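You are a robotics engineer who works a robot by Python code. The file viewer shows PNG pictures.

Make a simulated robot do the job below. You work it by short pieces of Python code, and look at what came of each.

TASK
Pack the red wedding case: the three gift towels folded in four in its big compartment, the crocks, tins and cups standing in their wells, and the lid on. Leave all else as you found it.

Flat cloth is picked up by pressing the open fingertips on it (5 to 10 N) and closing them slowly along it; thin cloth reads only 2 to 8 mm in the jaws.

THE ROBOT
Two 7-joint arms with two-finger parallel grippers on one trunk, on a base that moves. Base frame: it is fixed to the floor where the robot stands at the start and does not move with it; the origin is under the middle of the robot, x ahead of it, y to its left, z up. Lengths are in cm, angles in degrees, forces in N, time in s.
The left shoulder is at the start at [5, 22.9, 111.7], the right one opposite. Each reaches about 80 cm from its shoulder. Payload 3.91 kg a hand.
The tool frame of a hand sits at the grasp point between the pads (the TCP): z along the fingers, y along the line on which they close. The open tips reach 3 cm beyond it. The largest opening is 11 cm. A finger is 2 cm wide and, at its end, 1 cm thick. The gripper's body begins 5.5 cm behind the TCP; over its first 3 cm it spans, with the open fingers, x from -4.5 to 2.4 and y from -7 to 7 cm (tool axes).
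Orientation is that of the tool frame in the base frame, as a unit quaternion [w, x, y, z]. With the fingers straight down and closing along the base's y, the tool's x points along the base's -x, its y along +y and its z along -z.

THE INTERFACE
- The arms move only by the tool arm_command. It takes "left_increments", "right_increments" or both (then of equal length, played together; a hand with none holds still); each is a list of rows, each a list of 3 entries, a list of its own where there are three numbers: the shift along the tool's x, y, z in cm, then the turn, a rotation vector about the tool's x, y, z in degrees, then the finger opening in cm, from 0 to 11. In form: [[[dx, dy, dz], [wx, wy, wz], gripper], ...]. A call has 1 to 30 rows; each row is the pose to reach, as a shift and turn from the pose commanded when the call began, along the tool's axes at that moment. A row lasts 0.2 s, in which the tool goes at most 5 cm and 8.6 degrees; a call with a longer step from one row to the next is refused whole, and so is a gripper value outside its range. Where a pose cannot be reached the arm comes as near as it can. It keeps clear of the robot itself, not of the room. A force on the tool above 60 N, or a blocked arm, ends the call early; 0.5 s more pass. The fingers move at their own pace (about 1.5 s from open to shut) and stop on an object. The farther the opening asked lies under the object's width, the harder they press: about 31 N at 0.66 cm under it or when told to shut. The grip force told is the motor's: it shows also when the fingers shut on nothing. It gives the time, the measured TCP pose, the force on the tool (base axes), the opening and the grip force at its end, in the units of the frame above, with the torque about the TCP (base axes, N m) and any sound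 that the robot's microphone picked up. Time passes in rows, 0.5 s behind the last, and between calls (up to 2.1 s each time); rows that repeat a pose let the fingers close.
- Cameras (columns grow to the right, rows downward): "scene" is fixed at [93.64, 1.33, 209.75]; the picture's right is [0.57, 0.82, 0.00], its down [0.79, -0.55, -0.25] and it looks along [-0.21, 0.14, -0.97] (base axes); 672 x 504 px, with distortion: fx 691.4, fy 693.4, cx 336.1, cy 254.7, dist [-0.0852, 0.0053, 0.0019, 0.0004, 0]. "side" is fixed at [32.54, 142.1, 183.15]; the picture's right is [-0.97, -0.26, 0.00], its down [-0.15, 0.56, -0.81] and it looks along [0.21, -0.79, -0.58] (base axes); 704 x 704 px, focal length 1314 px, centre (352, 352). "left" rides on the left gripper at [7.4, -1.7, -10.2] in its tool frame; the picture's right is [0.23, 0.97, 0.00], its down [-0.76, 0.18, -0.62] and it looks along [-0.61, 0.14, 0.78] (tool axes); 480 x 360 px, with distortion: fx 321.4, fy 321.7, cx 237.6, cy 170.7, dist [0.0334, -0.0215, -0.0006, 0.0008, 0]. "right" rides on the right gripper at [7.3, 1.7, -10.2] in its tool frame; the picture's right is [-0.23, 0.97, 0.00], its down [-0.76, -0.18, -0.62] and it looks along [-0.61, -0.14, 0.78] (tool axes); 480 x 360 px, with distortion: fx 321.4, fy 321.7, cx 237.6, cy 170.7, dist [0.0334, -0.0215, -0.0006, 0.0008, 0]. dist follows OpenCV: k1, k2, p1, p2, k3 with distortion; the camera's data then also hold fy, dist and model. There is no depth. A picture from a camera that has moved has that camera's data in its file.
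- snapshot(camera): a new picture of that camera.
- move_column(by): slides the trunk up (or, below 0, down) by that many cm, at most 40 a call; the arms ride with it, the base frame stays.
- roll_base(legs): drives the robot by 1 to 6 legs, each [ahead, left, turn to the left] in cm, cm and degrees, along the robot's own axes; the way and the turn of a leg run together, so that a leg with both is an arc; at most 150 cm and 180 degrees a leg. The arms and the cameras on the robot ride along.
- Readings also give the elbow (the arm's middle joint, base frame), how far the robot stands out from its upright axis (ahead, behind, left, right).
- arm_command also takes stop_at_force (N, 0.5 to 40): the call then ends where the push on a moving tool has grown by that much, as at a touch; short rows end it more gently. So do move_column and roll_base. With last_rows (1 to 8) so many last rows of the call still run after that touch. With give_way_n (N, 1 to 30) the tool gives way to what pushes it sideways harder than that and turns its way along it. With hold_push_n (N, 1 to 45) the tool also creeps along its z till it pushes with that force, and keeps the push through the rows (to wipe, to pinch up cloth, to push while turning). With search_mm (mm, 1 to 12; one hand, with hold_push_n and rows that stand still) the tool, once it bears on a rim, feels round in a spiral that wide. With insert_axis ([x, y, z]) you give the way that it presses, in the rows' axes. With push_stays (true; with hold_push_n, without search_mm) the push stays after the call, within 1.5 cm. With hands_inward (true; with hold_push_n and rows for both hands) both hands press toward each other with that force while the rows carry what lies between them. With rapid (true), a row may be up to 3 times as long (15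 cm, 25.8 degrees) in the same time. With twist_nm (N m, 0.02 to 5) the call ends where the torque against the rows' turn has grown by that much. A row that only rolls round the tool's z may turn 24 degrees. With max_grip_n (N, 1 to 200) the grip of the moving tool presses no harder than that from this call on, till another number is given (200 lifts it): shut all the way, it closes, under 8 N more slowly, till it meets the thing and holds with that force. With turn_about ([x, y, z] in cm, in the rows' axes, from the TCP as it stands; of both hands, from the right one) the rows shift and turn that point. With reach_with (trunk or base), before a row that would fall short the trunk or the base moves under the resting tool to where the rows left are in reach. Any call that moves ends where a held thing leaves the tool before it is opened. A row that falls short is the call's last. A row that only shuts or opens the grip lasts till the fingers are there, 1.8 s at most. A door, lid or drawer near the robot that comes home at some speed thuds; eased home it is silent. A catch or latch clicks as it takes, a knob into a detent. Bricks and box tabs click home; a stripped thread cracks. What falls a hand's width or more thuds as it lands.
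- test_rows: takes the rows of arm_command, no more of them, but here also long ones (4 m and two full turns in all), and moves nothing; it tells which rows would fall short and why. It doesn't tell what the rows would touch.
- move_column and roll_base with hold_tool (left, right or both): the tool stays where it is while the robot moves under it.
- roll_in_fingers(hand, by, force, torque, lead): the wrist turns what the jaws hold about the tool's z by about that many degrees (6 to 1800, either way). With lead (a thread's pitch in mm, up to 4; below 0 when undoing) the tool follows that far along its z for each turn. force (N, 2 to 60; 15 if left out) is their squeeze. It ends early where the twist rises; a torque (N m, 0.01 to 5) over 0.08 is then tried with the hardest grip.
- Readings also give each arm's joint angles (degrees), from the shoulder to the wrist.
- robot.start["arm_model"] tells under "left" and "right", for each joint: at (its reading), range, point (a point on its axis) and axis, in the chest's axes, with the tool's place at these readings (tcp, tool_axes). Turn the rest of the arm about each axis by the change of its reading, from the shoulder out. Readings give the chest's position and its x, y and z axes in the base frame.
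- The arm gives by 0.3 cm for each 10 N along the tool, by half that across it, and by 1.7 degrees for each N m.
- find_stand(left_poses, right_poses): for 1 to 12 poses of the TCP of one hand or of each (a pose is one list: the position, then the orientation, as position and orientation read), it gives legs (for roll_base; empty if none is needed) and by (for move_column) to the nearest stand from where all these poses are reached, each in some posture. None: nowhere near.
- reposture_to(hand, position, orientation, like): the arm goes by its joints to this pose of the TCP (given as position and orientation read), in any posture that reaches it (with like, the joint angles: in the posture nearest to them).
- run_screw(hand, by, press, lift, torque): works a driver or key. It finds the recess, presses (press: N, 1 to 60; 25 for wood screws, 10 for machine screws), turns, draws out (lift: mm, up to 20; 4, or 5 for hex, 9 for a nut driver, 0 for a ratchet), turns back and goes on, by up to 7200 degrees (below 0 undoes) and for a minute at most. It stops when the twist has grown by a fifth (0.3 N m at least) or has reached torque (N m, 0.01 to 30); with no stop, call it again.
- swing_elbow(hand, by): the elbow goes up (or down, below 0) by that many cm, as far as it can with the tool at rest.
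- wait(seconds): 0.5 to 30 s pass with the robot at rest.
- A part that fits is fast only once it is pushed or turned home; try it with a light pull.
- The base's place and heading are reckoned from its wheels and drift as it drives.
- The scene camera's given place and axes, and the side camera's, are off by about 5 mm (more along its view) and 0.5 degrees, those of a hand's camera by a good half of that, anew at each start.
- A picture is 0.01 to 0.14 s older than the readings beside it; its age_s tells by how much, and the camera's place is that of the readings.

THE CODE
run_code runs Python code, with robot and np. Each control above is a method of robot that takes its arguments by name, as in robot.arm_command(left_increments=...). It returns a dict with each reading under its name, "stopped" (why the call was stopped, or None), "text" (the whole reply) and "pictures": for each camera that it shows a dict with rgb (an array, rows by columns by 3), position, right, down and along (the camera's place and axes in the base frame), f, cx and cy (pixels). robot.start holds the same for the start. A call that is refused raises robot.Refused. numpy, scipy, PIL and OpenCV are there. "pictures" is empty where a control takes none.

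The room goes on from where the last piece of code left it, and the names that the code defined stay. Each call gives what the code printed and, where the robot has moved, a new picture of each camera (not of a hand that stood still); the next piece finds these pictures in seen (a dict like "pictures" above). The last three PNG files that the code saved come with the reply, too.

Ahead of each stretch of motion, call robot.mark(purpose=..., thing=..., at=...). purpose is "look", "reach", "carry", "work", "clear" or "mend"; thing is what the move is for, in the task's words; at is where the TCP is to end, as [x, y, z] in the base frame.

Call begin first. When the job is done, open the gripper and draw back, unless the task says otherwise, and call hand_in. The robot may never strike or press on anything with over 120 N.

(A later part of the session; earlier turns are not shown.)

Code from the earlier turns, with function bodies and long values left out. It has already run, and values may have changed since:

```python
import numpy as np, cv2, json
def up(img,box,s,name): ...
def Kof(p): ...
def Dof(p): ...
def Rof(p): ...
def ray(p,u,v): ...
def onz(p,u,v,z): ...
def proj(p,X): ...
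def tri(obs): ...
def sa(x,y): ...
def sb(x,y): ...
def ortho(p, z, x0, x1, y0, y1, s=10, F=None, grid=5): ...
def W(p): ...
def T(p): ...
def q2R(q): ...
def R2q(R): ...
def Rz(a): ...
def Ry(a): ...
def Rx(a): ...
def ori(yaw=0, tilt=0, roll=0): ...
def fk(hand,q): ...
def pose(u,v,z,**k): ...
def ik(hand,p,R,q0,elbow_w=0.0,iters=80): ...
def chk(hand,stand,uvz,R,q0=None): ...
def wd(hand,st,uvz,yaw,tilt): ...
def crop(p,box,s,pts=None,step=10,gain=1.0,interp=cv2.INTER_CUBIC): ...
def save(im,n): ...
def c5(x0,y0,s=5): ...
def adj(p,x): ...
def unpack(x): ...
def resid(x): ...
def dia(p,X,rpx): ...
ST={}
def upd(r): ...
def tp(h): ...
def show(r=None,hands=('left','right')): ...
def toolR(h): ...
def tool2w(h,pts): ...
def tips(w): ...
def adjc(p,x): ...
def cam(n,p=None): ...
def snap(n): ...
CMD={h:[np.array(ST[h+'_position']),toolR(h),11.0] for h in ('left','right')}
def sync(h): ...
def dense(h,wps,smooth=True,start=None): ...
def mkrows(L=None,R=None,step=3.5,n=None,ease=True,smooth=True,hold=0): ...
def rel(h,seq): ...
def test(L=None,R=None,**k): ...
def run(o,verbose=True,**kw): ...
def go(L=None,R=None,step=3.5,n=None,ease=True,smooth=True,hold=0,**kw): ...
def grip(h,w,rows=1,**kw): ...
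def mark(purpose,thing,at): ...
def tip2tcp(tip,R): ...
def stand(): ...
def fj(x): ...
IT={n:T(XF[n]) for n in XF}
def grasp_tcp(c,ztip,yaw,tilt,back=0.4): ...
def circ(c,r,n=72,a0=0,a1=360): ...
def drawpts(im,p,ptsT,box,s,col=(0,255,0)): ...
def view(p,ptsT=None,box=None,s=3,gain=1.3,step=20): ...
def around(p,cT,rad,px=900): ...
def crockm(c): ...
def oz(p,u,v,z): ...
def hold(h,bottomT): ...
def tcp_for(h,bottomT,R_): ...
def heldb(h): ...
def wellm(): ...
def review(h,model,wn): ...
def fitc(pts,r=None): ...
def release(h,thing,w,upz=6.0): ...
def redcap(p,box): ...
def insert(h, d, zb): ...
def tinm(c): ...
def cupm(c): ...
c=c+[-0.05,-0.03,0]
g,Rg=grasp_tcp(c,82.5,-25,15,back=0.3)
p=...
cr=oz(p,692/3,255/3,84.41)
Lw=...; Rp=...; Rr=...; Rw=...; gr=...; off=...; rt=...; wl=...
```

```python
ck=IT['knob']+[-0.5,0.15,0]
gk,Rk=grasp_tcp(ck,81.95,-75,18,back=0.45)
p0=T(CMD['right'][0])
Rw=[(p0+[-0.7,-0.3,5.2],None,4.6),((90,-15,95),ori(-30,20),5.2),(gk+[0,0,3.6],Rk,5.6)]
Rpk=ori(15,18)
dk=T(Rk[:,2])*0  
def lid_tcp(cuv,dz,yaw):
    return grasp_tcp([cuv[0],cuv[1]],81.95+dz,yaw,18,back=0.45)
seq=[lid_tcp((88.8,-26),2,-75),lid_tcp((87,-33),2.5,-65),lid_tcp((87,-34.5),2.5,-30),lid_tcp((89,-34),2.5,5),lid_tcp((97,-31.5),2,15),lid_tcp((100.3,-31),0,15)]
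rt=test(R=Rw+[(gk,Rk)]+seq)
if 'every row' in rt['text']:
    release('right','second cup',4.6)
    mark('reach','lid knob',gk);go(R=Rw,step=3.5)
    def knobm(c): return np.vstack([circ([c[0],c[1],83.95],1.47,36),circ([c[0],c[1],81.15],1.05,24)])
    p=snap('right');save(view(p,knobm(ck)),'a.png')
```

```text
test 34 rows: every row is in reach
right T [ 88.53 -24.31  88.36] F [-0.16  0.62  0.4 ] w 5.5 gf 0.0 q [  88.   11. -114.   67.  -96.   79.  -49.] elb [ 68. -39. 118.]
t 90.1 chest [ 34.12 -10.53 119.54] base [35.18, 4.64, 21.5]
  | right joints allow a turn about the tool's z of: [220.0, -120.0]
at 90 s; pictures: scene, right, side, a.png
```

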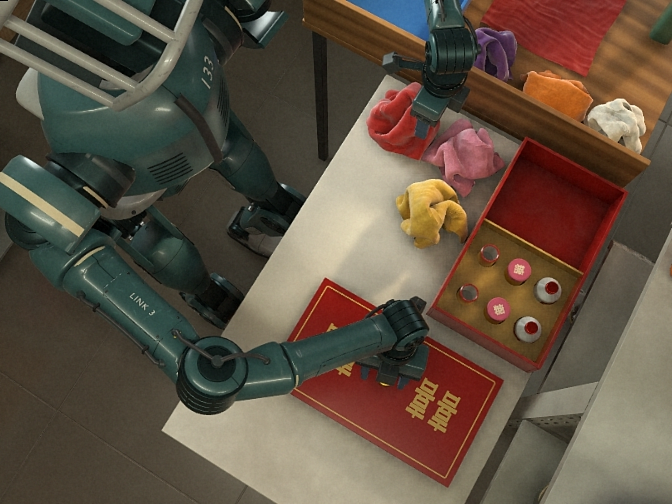

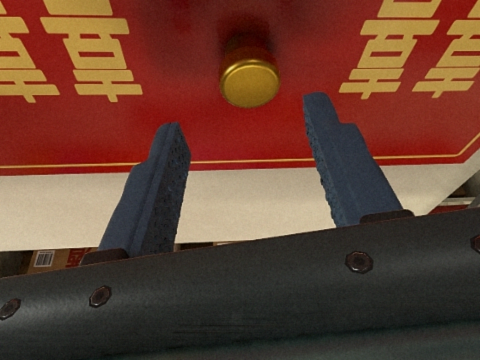

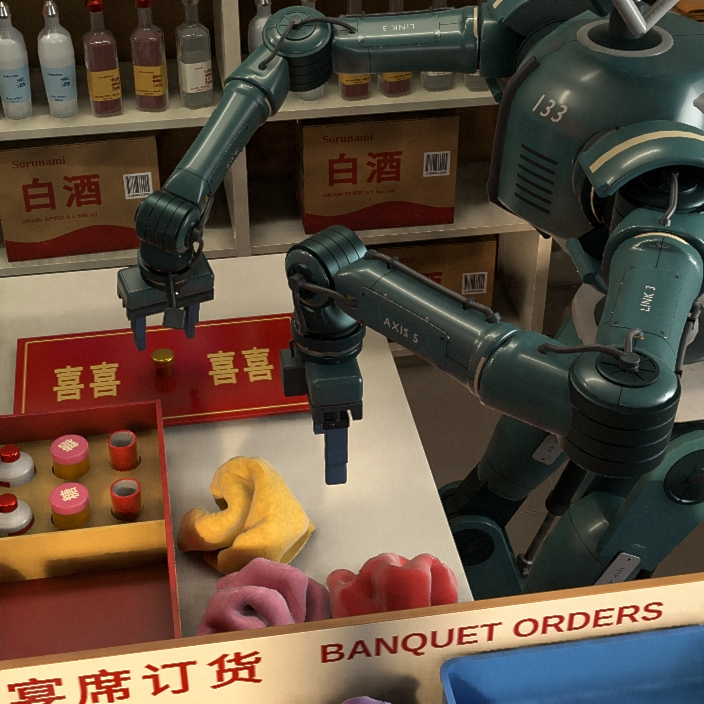

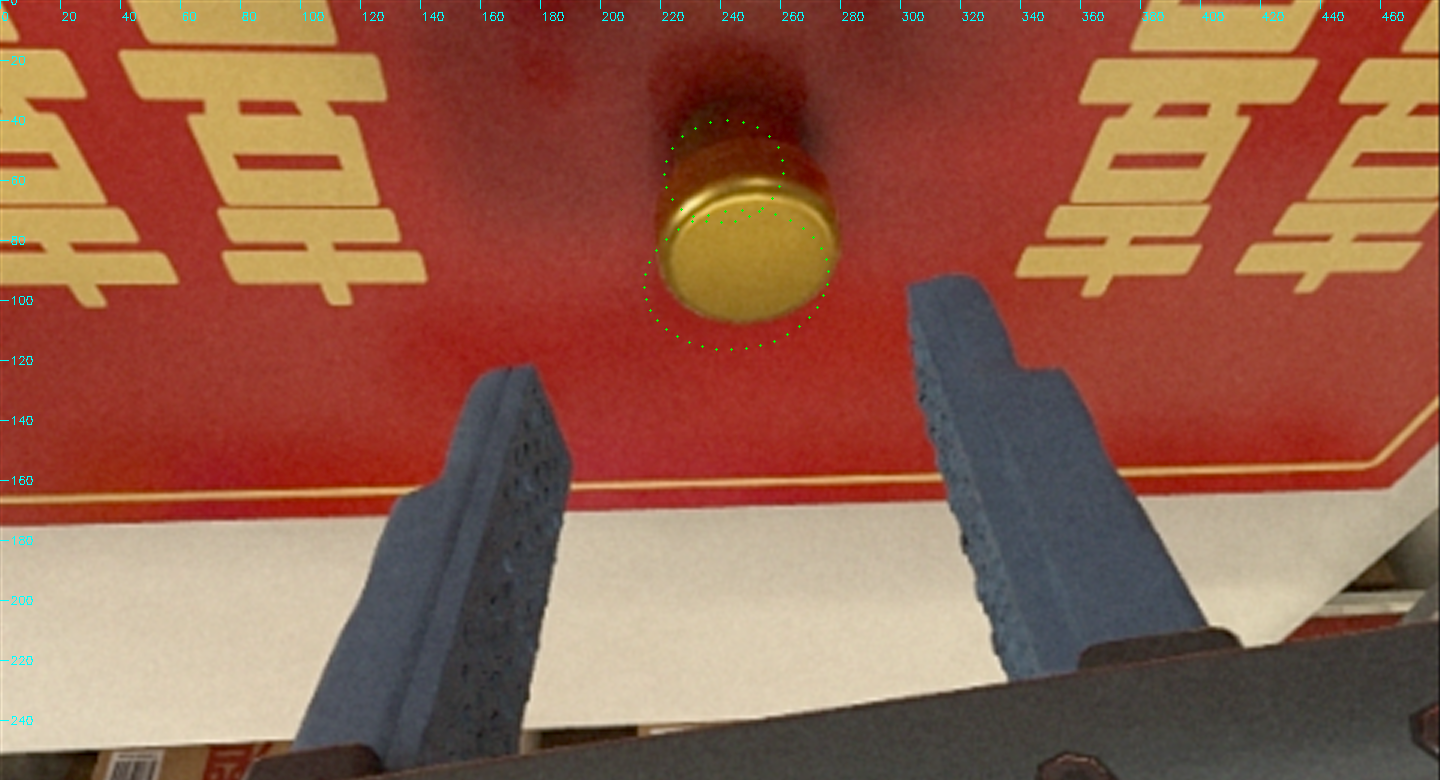

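```python
k1=oz(p,748/3,252/3,83.95);print(k1,ck)
ck=(k1+ck)/2;ck[0]=k1[0]
gk,Rk=grasp_tcp(ck,81.85,-75,18,back=0.45)
go(R=[(gk,Rk,4.6)],step=1.8,verbose=False)
r=grip('right',0,max_grip_n=30)
mark('carry','lid, aside to make room for folding',lid_tcp((100.3,-31),0,15)[0])
r=go(R=[(gk+[0,-0.3,2.0],Rk)],step=1.0)
p=snap('right');save(view(p,knobm(ck)),'a.png')
```

```text
[ 88.99 -24.12  83.95] [ 88.84 -24.79  83.97]
right T [ 88.74 -23.92  84.68] F [0.35 0.28 0.8 ] w 2.9 gf 30.6 q [  84.    8. -115.   62.  -98.   76.  -49.] elb [ 69. -38. 116.]
t 92.0 chest [ 34.12 -10.51 119.54] base [35.18, 4.64, 21.5]
  | right joints allow a turn about the tool's z of: [220.0, -120.0]
right T [ 88.76 -24.24  86.73] F [ 0.   0.  -2.7] w 2.9 gf 30.7 q [  86.   10. -114.   65.  -97.   77.  -49.] elb [ 68. -39. 117.]
t 93.3 chest [ 34.14 -10.54 119.54] base [35.18, 4.64, 21.5]
  | right joints allow a turn about the tool's z of: [220.0, -120.0]
at 93 s; pictures: scene, right, side, a.png
```

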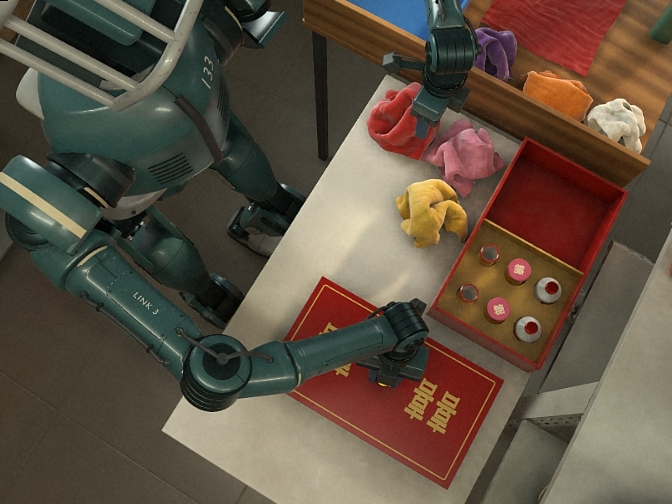

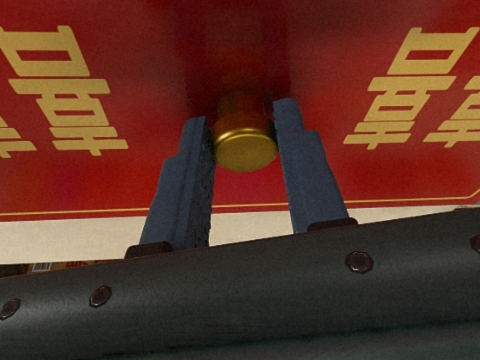

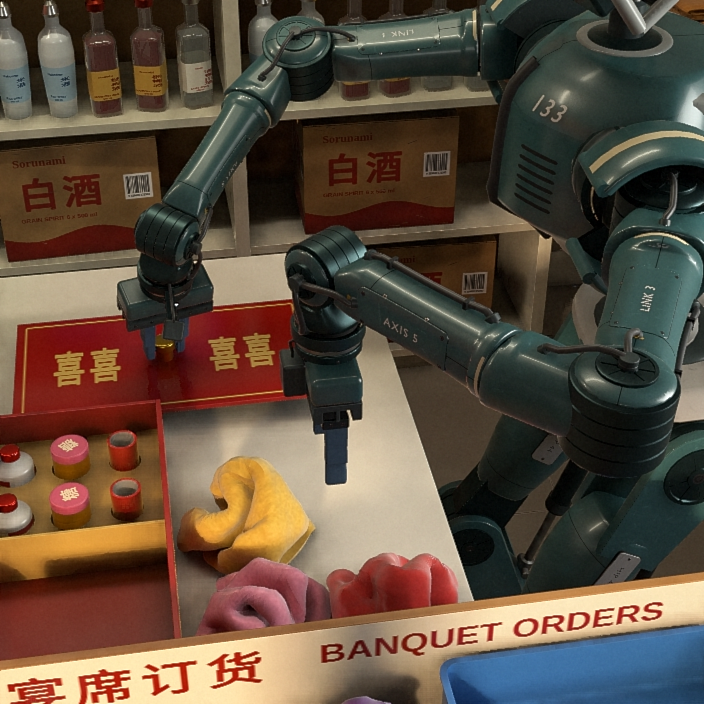

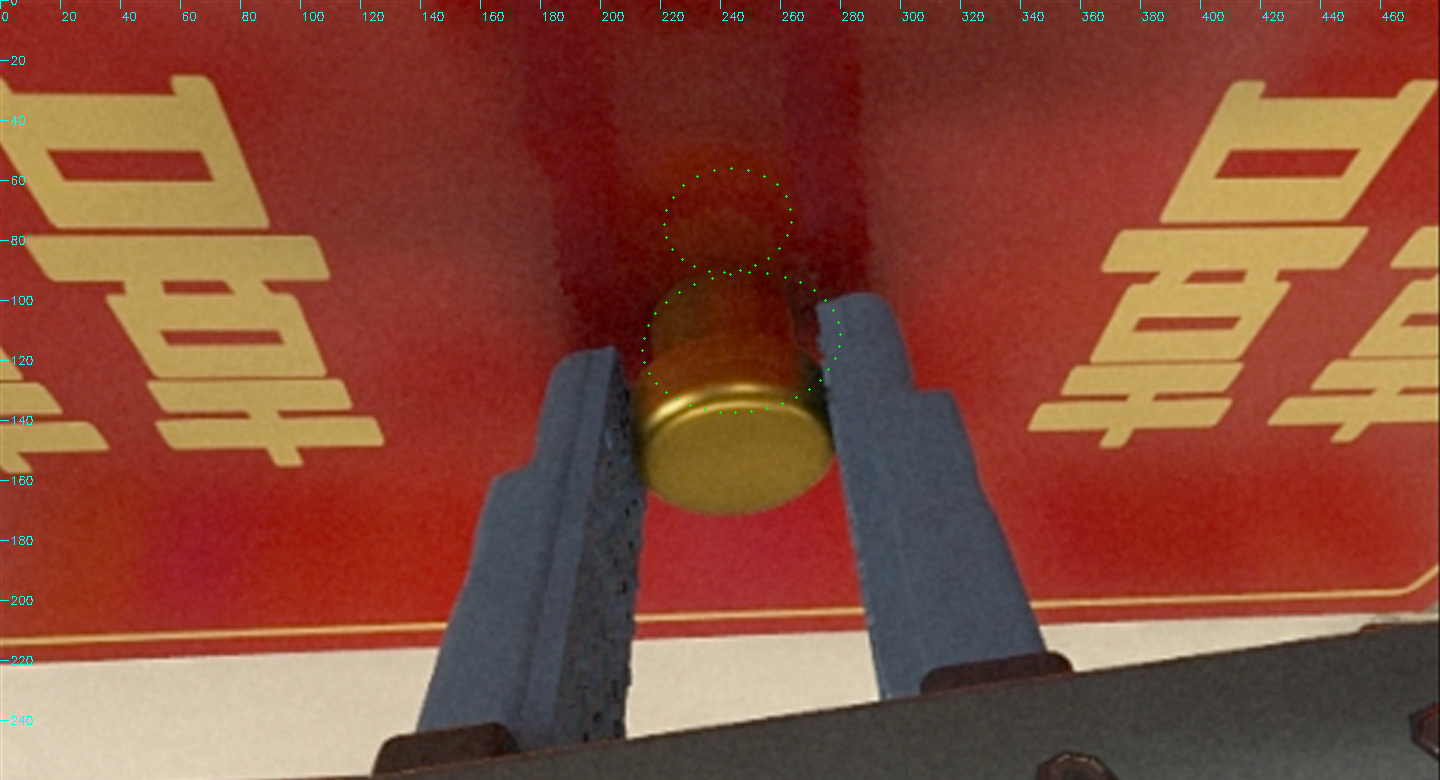

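```python
seq=[lid_tcp((87.5,-32),2.4,-68),lid_tcp((87,-34.5),2.5,-30),lid_tcp((89,-34),2.5,6),lid_tcp((96.5,-31.8),2,15),lid_tcp((100.2,-31.2),0.7,15)]
go(R=seq,step=3.0)
r=go(R=[lid_tcp((100.2,-31.2),-0.5,15)],step=0.3,ease=False,stop_at_force=3.5)
```

```text
right T [ 99.61 -31.28  85.45] F [-0.69  0.42 -4.  ] w 2.9 gf 31.5 q [  80.   16. -109.   43.  -83.   51. -170.] elb [ 67. -42. 114.]
t 97.9 chest [ 34.15 -10.56 119.78] base [35.18, 4.64, 21.5]
  | right joints allow a turn about the tool's z of: [350.0, 0.0]
STOPPED: stopped in row 5 (right hand): the force on the tool changed by as much as was asked; the commanded pose now lies on the row's line, as far along as the tool got
right T [ 99.63 -31.26  84.48] F [-1.    0.46 -2.6 ] w 2.9 gf 30.7 q [  79.   15. -108.   40.  -83.   51. -171.] elb [ 67. -42. 113.]
t 99.6 chest [ 34.13 -10.55 119.78] base [35.18, 4.64, 21.5]
  | right joints allow a turn about the tool's z of: [350.0, 0.0] | stopped in row 5 (right hand): the force on the tool changed by as much as was asked; the commanded pose now lies on the row's line, as far along as the tool got
at 100 s; pictures: scene, right, side
```

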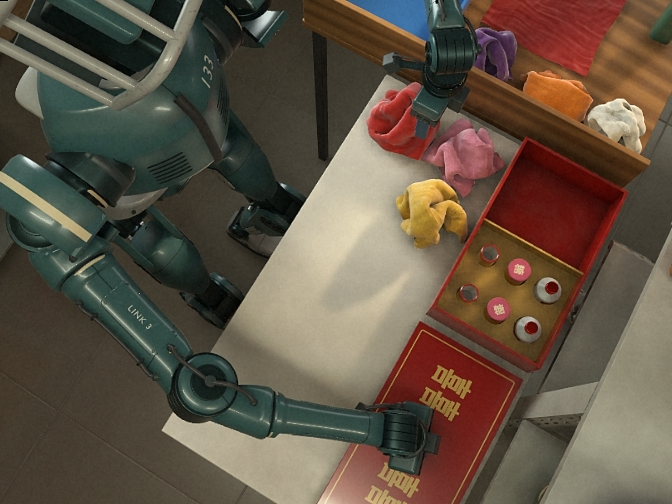

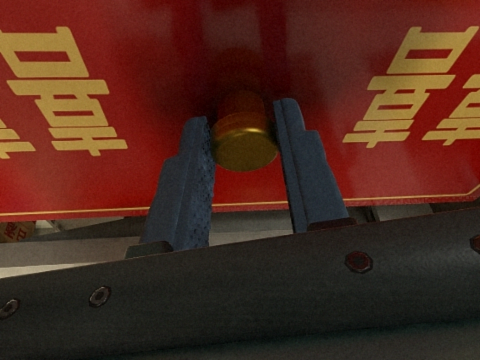

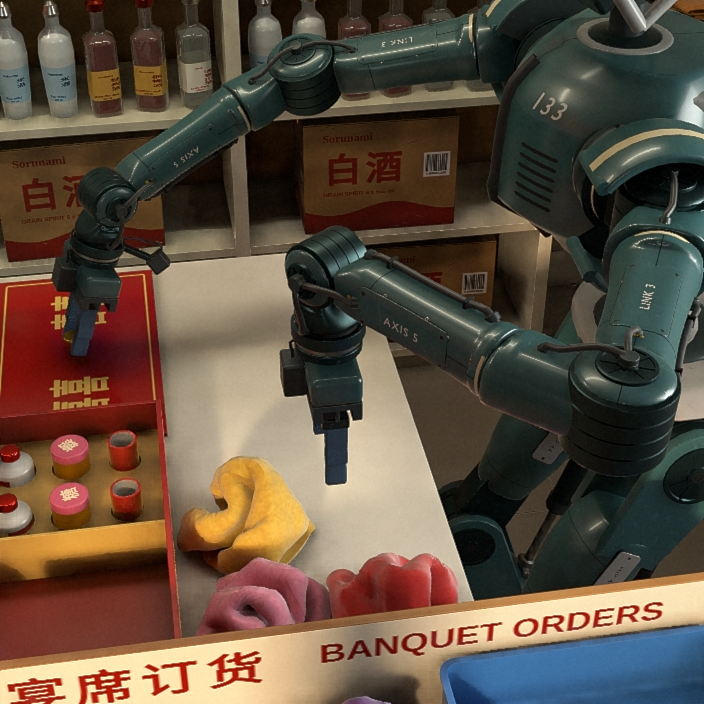

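```python
ps=snap('scene');pd=snap('side');pl=snap('left')
save(crop(ps,(385,165,480,260),10,gain=1.2),'a.png')
save(crop(pd,(170,445,330,590),7,gain=1.2),'b.png')
save(crop(pl,(20,0,220,140),6,gain=1.3),'c.png')
print(oz(pd,315,527,80.4),oz(ps,396,199,80.4),tri([(pd,315,527),(ps,396,199)]),T(tri([(pd,315,527),(ps,396,199)])[0]))
```

```text
[74.13  6.85 80.4 ] [74.17  6.69 80.4 ] (array([64.64, 36.92, 80.29]), [0.02, 0.02]) [74.14  6.73 80.29]
at 100 s; pictures: a.png, b.png, c.png
```

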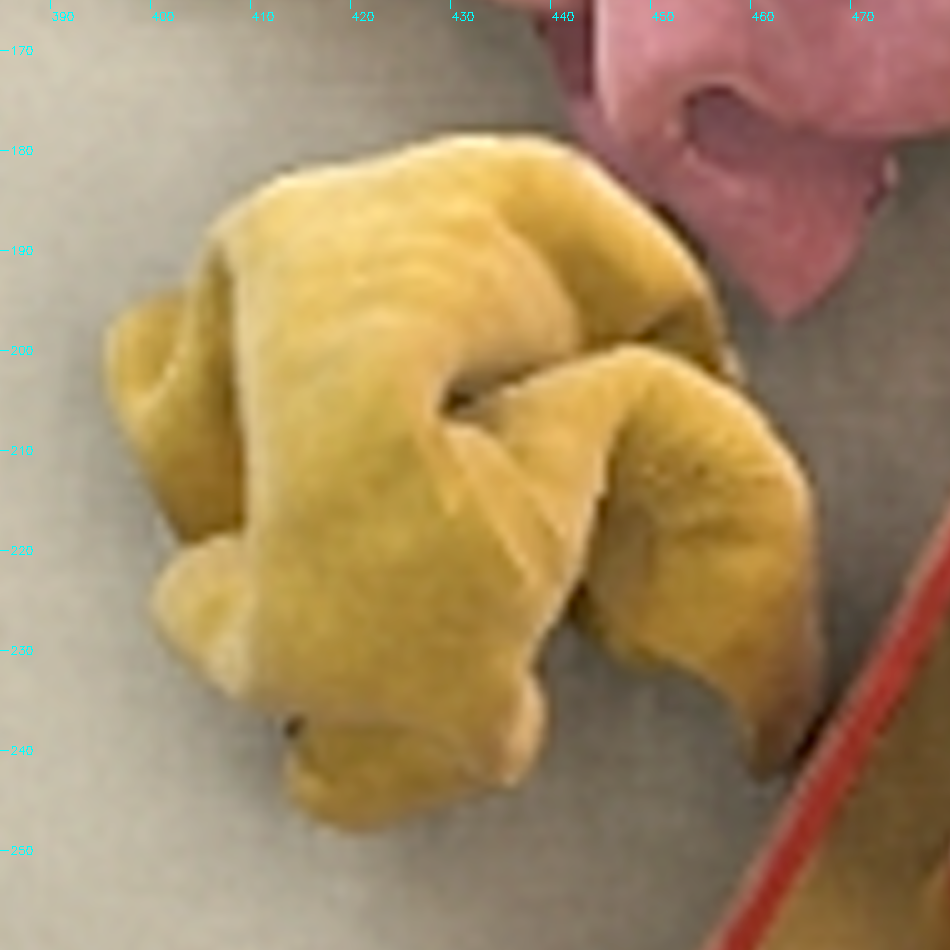

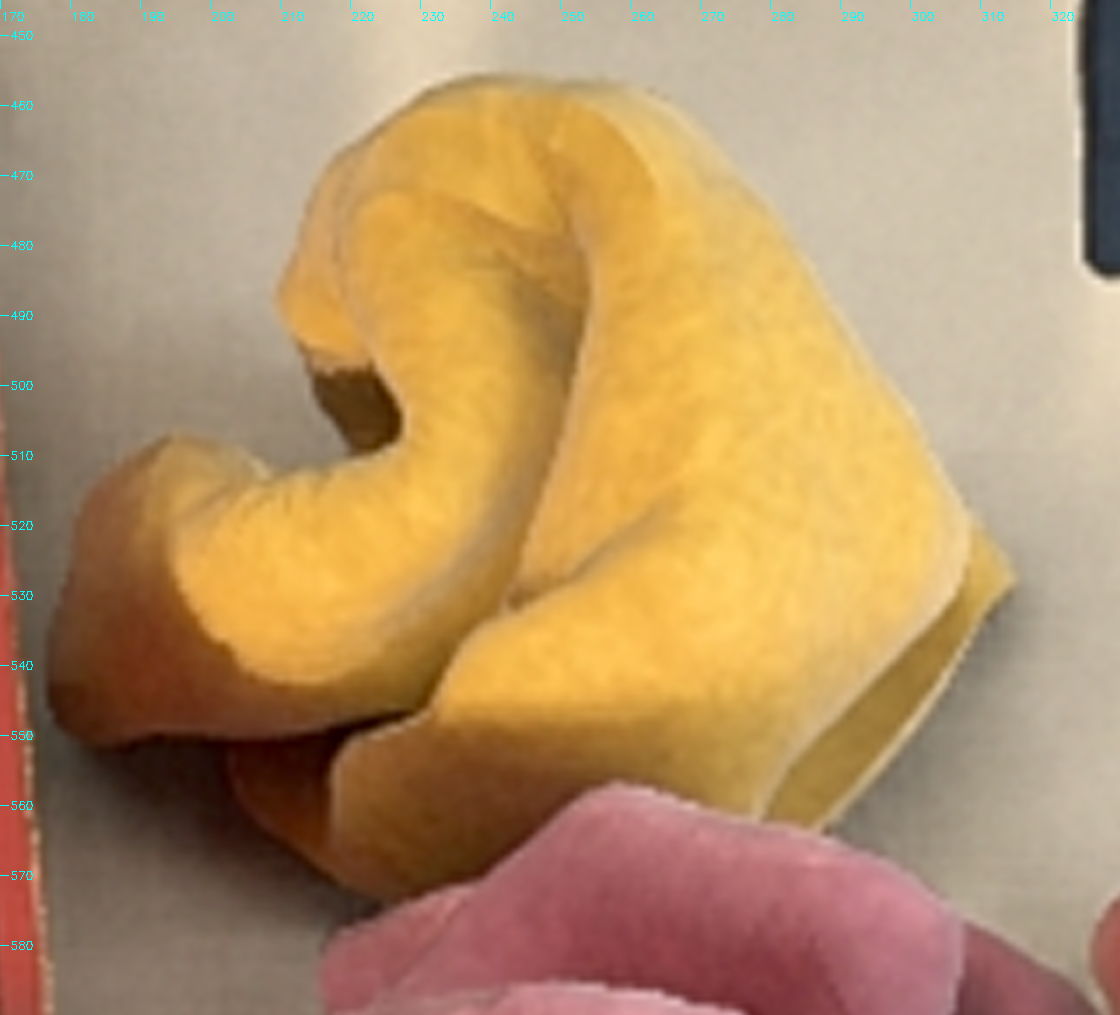

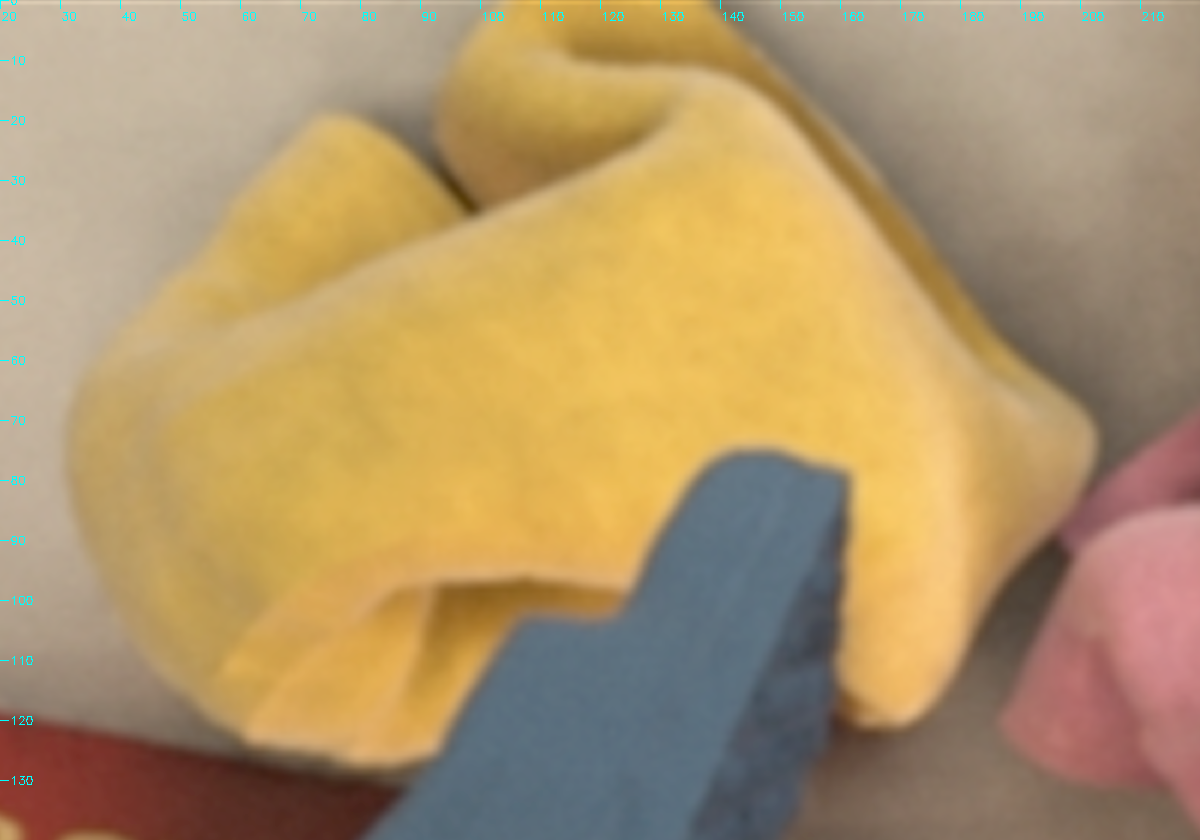

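```python
def tt(*obs):
    X,res=tri(list(obs));return T(X),res
print('top sheet corner',tt((pd,308,522),(ps,407,189),(pl,140,12)))
print('edge pts',oz(pd,288,563,80.4),oz(ps,403,219,80.4),oz(ps,400,207,81))
# earlier left-hand view, rebuilt from its readings
Rm=toolR('left').T@Rof(pl).T;pm=toolR('left').T@(pl['position']-np.array(ST['left_position']))
MOUNT={'left':(pm,Rm)}
pr=snap('right');MOUNT['right']=(toolR('right').T@(pr['position']-np.array(ST['right_position'])),toolR('right').T@Rof(pr).T)
def vcam(h,pos,R_,base=None):
    q=dict(pl if h=='left' else pr);q['position']=np.array(pos)+R_@MOUNT[h][0];M=R_@MOUNT[h][1];q['right'],q['down'],q['along']=M[:,0],M[:,1],M[:,2];return q
pe=vcam('left',[59.81,32.35,90.83],q2R([0.236,-0.383,0.887,0.103]))
for n,(X,Y) in {'round':(535,165),'sharp':(712,152),'far':(807,360),'tip2':(460,150),'plate':(350,192)}.items(): print(n,oz(pe,X/3,Y/3,80.4)+[0.42,-0.33,0])
Rw=[(T(CMD['right'][0])+[-0.8,0,5],None,5.0),((90,-35,100),ori(-35,-15),6),((77,-37,108),ori(-90,-88),7)]
test(R=Rw)
q=np.array(ST['right_joint angles'])
for P_,R_,g in mkrows(R=Rw)['right'][::3]:
    q,ep,er,el,wr=chk('right',stand(),T(P_),R_,q);print(T(P_),q.round(0),el.round(0),wr.round(0))
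```

```text
top sheet corner (array([75.18,  8.79, 82.96]), [0.12, 0.12, 0.18])
edge pts [77.9  12.02 80.4 ] [77.36  3.79 80.4 ] [75.71  5.44 81.  ]
round [77.08  3.55 80.4 ]
sharp [73.92  6.57 80.4 ]
far [79.39 13.75 80.4 ]
tip2 [77.83  1.94 80.4 ]
plate [81.27  0.22 80.4 ]
test 24 rows: every row is in reach
[ 99.41 -31.26  86.24] [  81.   19. -107.   50.  -90.   51. -163.] [ 67. -43. 115.] [ 93. -32. 104.]
[ 97.31 -31.65  92.83] [  85.   22.  -98.   53.  -90.   68. -154.] [ 67. -45. 117.] [ 94. -33. 111.]
[ 94.07 -33.26  96.7 ] [  87.   24.  -94.   53.  -86.   83. -140.] [ 66. -46. 118.] [ 94. -34. 116.]
[ 90.63 -34.82  99.49] [  95.   27. -106.   54.  -67.   89. -126.] [ 66. -47. 122.] [ 94. -37. 118.]
[ 87.52 -35.57 102.01] [  97.   34. -108.   57.  -50.   91. -120.] [ 64. -51. 123.] [ 93. -43. 119.]
[ 84.43 -36.21 104.29] [  96.   44. -106.   63.  -35.   90. -114.] [ 61. -55. 122.] [ 90. -49. 117.]
[ 81.37 -36.7  106.2 ] [  88.   55.  -97.   72.  -24.   86. -107.] [ 56. -59. 119.] [ 85. -53. 115.]
[ 78.32 -36.97 107.6 ] [  75.   65.  -86.   84.  -12.   78. -102.] [ 51. -62. 116.] [ 80. -56. 111.]
at 100 s; pictures: scene, side
```

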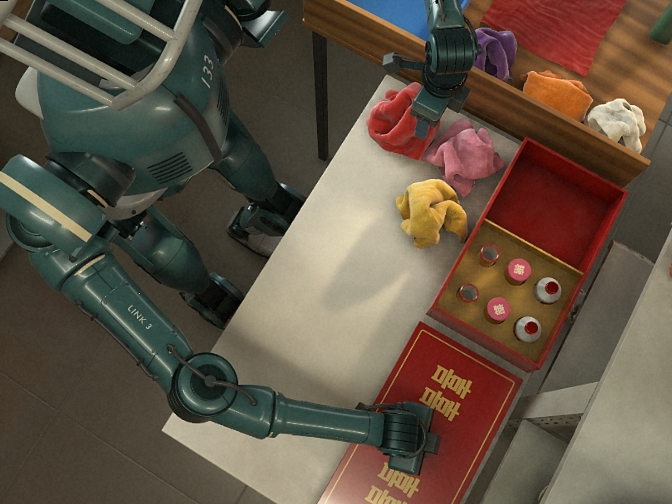

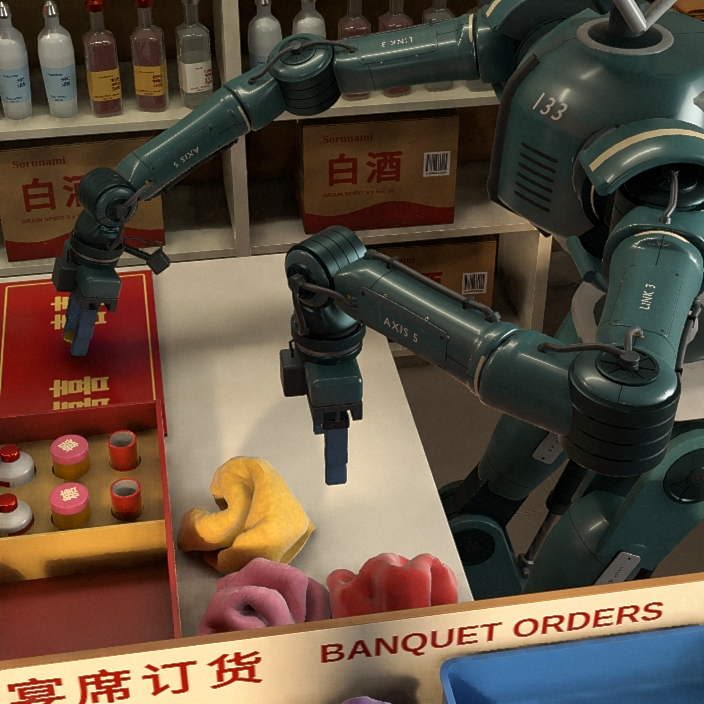

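```python
OFF={'left':np.array([-0.42,0.33,0]),'right':np.array([-0.45,0.25,0])}   # told = world + OFF
release('right','lid',5.0)
Rg=ori(22,15);tipA=np.array([75.5,6.6,80.35])+OFF['left'];gA=tip2tcp(tipA,Rg);ax=T(Rg[:,2])
Lw=[(gA-9*ax+[-1,1.5,0],Rg,5.0),(gA-4.5*ax+[-0.8,-0.3,0],Rg,4.6)]
mark('reach','yellow towel corner',gA)
test(Lw,Rw)
go(Lw,Rw,step=3.5)
p=snap('left');save(view(p,np.vstack([circ([73.58,6.93,80.3],0.15,8),circ([74.8,9.1,83],0.15,8),T(W(gA)+np.array(tips(4.4))@Rg.T)])),'a.png')
```

```text
test 24 rows: every row is in reach
left T [72.42  5.95 87.54] F [ 0.17  0.14 -0.3 ] w 4.8 gf 0.0 q [  74.   48. -101.  125.   52.  -82.  108.] elb [ 62.  33. 113.]
right T [ 76.96 -37.12 108.07] F [-2.1  -1.24 -3.5 ] w 6.91 gf 0.0 q [  74.   70.  -89.   89.   -3.   73. -104.] elb [ 49. -63. 116.]
t 105.7 chest [ 34.11 -10.55 119.75] base [35.18, 4.64, 21.5]
  | left joints allow a turn about the tool's z of: [300.0, -70.0] | right joints allow a turn about the tool's z of: [290.0, -70.0]
at 106 s; pictures: scene, right, left, side, a.png
```

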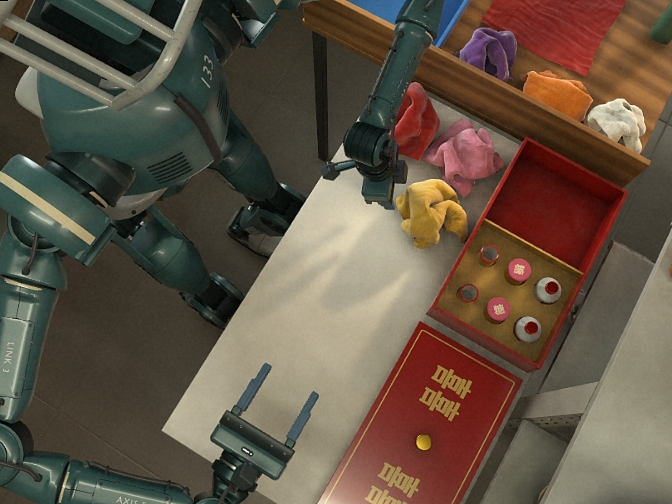

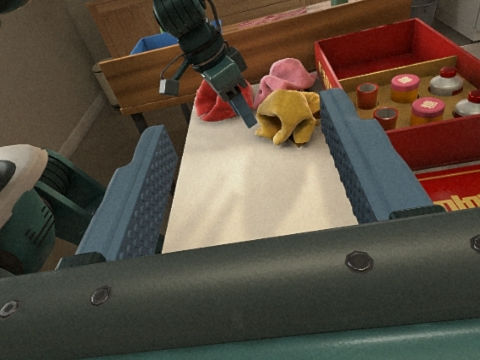

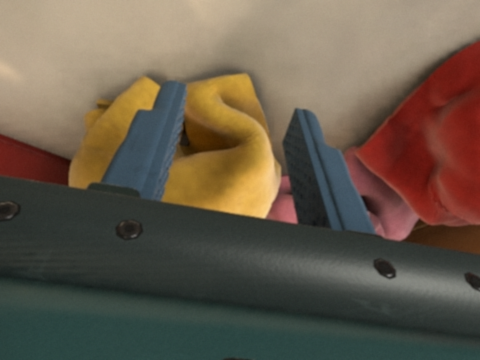

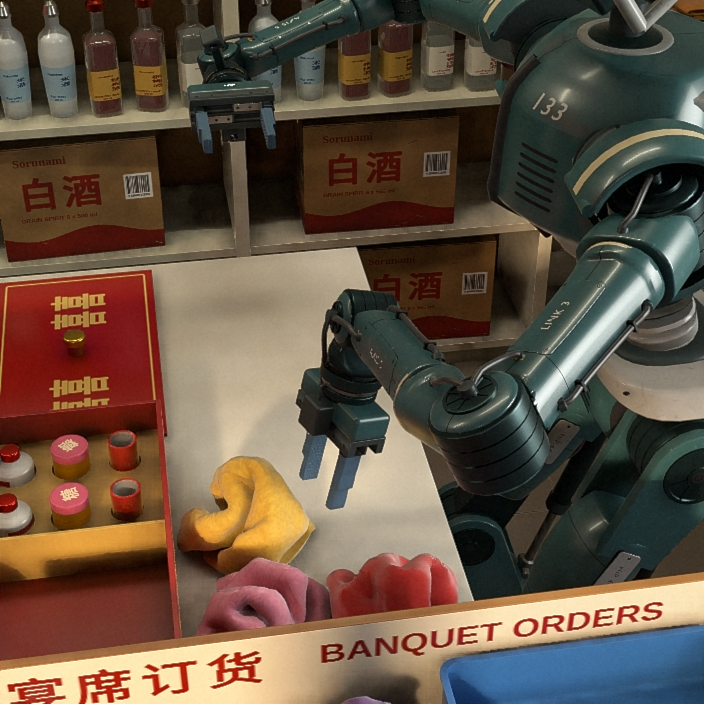

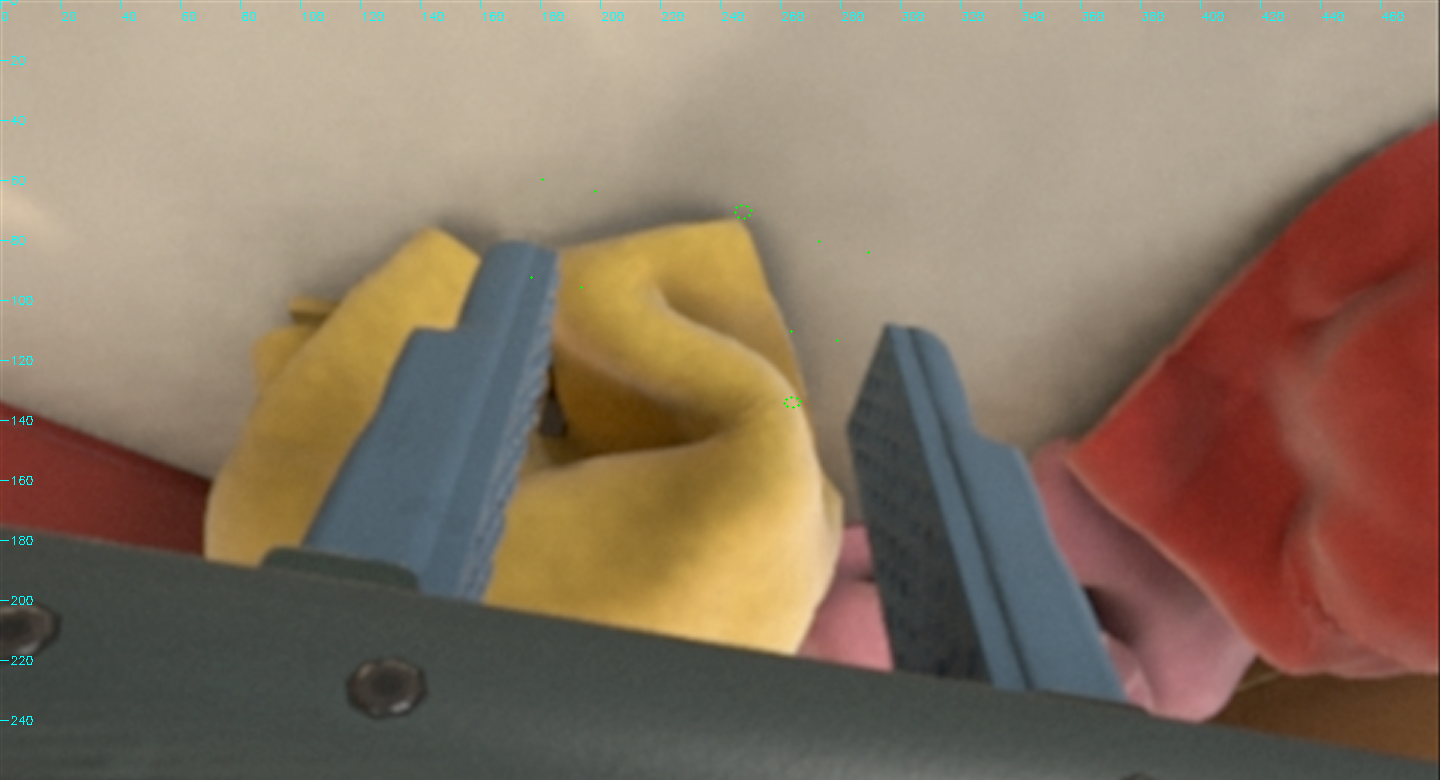

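```python
save(crop(snap('right'),(180,40,360,170),6,gain=1.2),'b.png')
gA2=gA+0.25*T(Rg[:,1])
mark('reach','yellow towel corner',gA2)
go([(gA2-2.0*ax+[-0.4,-0.2,0],Rg,4.6),(gA2+[0,0,0.7],Rg,4.6)],step=1.5,verbose=False)
r=go([(gA2+[0,0,-0.9],Rg,4.6)],step=0.25,ease=False,stop_at_force=3)
print('tip',tp('left')+3*ax)
p=snap('left');save(view(p),'a.png')
```

```text
STOPPED: stopped in row 7 (left hand): the force on the tool changed by as much as was asked; the commanded pose now lies on the row's line, as far along as the tool got
left T [74.22  6.9  82.94] F [0.17 0.36 1.6 ] w 4.8 gf 0.1 q [  69.   47. -103.  117.   48.  -76.  104.] elb [ 62.  32. 111.]
t 108.9 chest [ 34.1  -10.55 119.74] base [35.18, 4.64, 21.5]
  | left joints allow a turn about the tool's z of: [300.0, -140.0] | stopped in row 7 (left hand): the force on the tool changed by as much as was asked; the commanded pose now lies on the row's line, as far along as the tool got
tip [74.94  7.19 80.04]
at 109 s; pictures: scene, left, side, b.png, a.png
```

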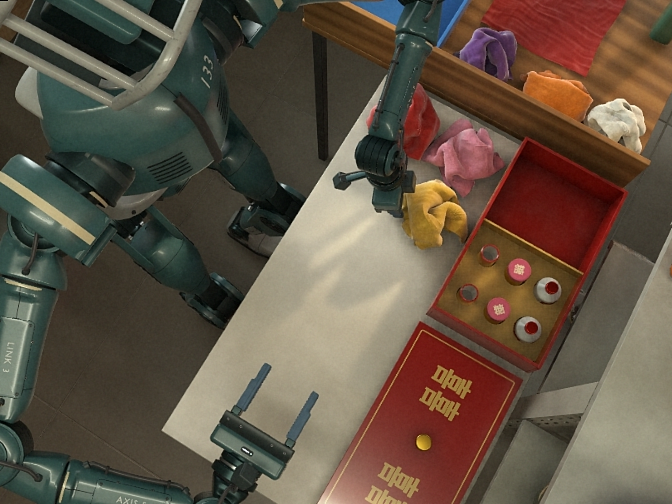

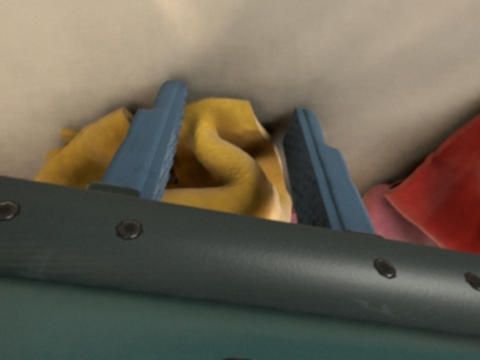

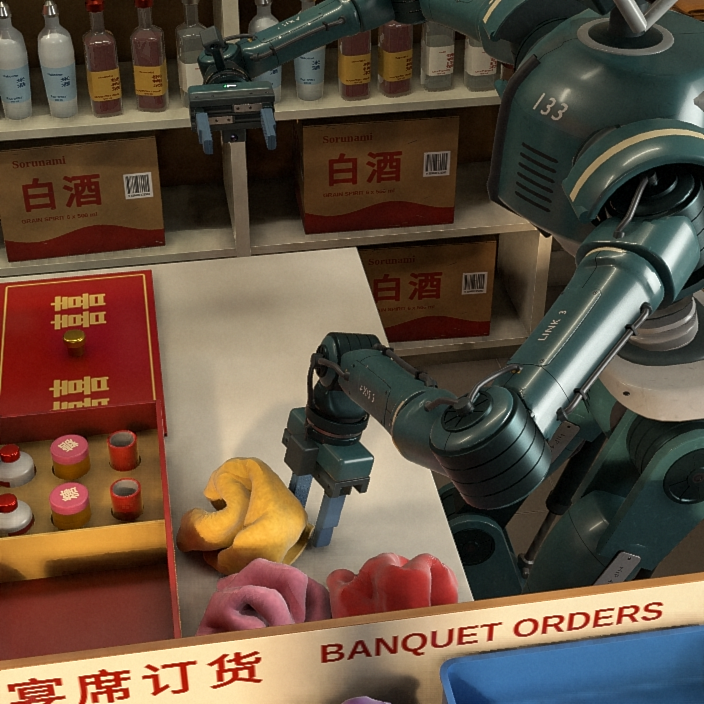

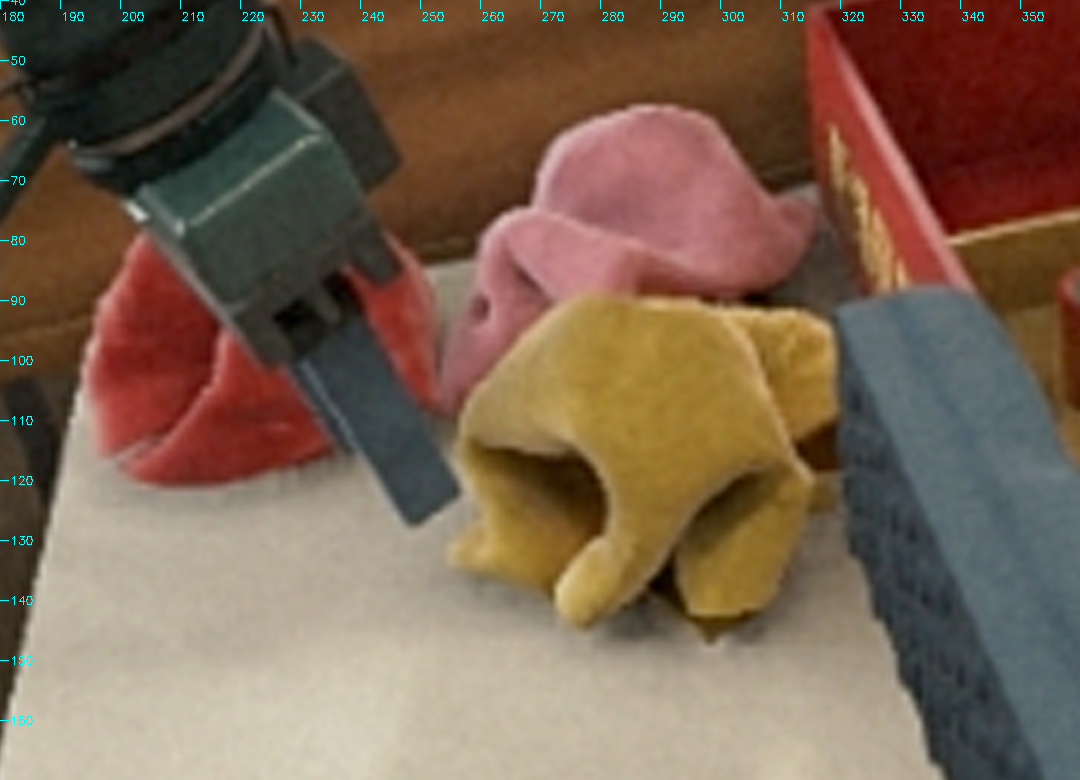

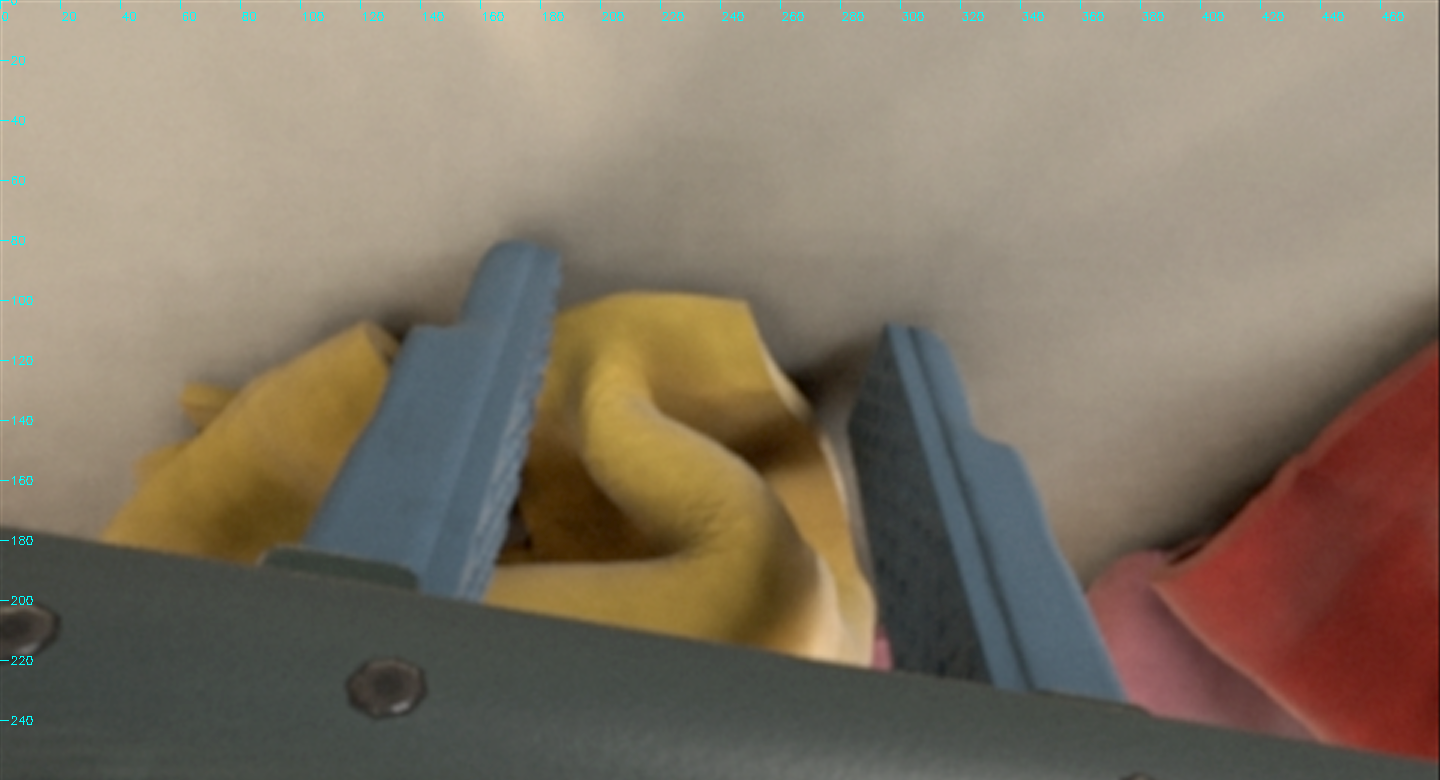

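```python
def pinch(h,w0=None,rows=8,**kw):
    w0=CMD[h][2] if w0 is None else w0
    p,R_,_=CMD[h]
    return run({h:[(p,R_,float(w)) for w in np.linspace(w0,0,rows+1)[1:]]+[(p,R_,0.0)]*2},**kw)
mark('work','yellow towel: pinch the corner',tp('left'))
r=pinch('left',max_grip_n=25)
p=snap('left');save(view(p),'a.png')
```

```text
left T [74.24  6.9  82.93] F [ 0.18 -0.08  2.4 ] w 0.66 gf 26.4 q [  69.   47. -103.  117.   48.  -76.  104.] elb [ 62.  32. 111.]
t 112.3 chest [ 34.1  -10.55 119.75] base [35.18, 4.64, 21.5]
  | left joints allow a turn about the tool's z of: [300.0, -140.0]
at 112 s; pictures: scene, left, side, a.png
```

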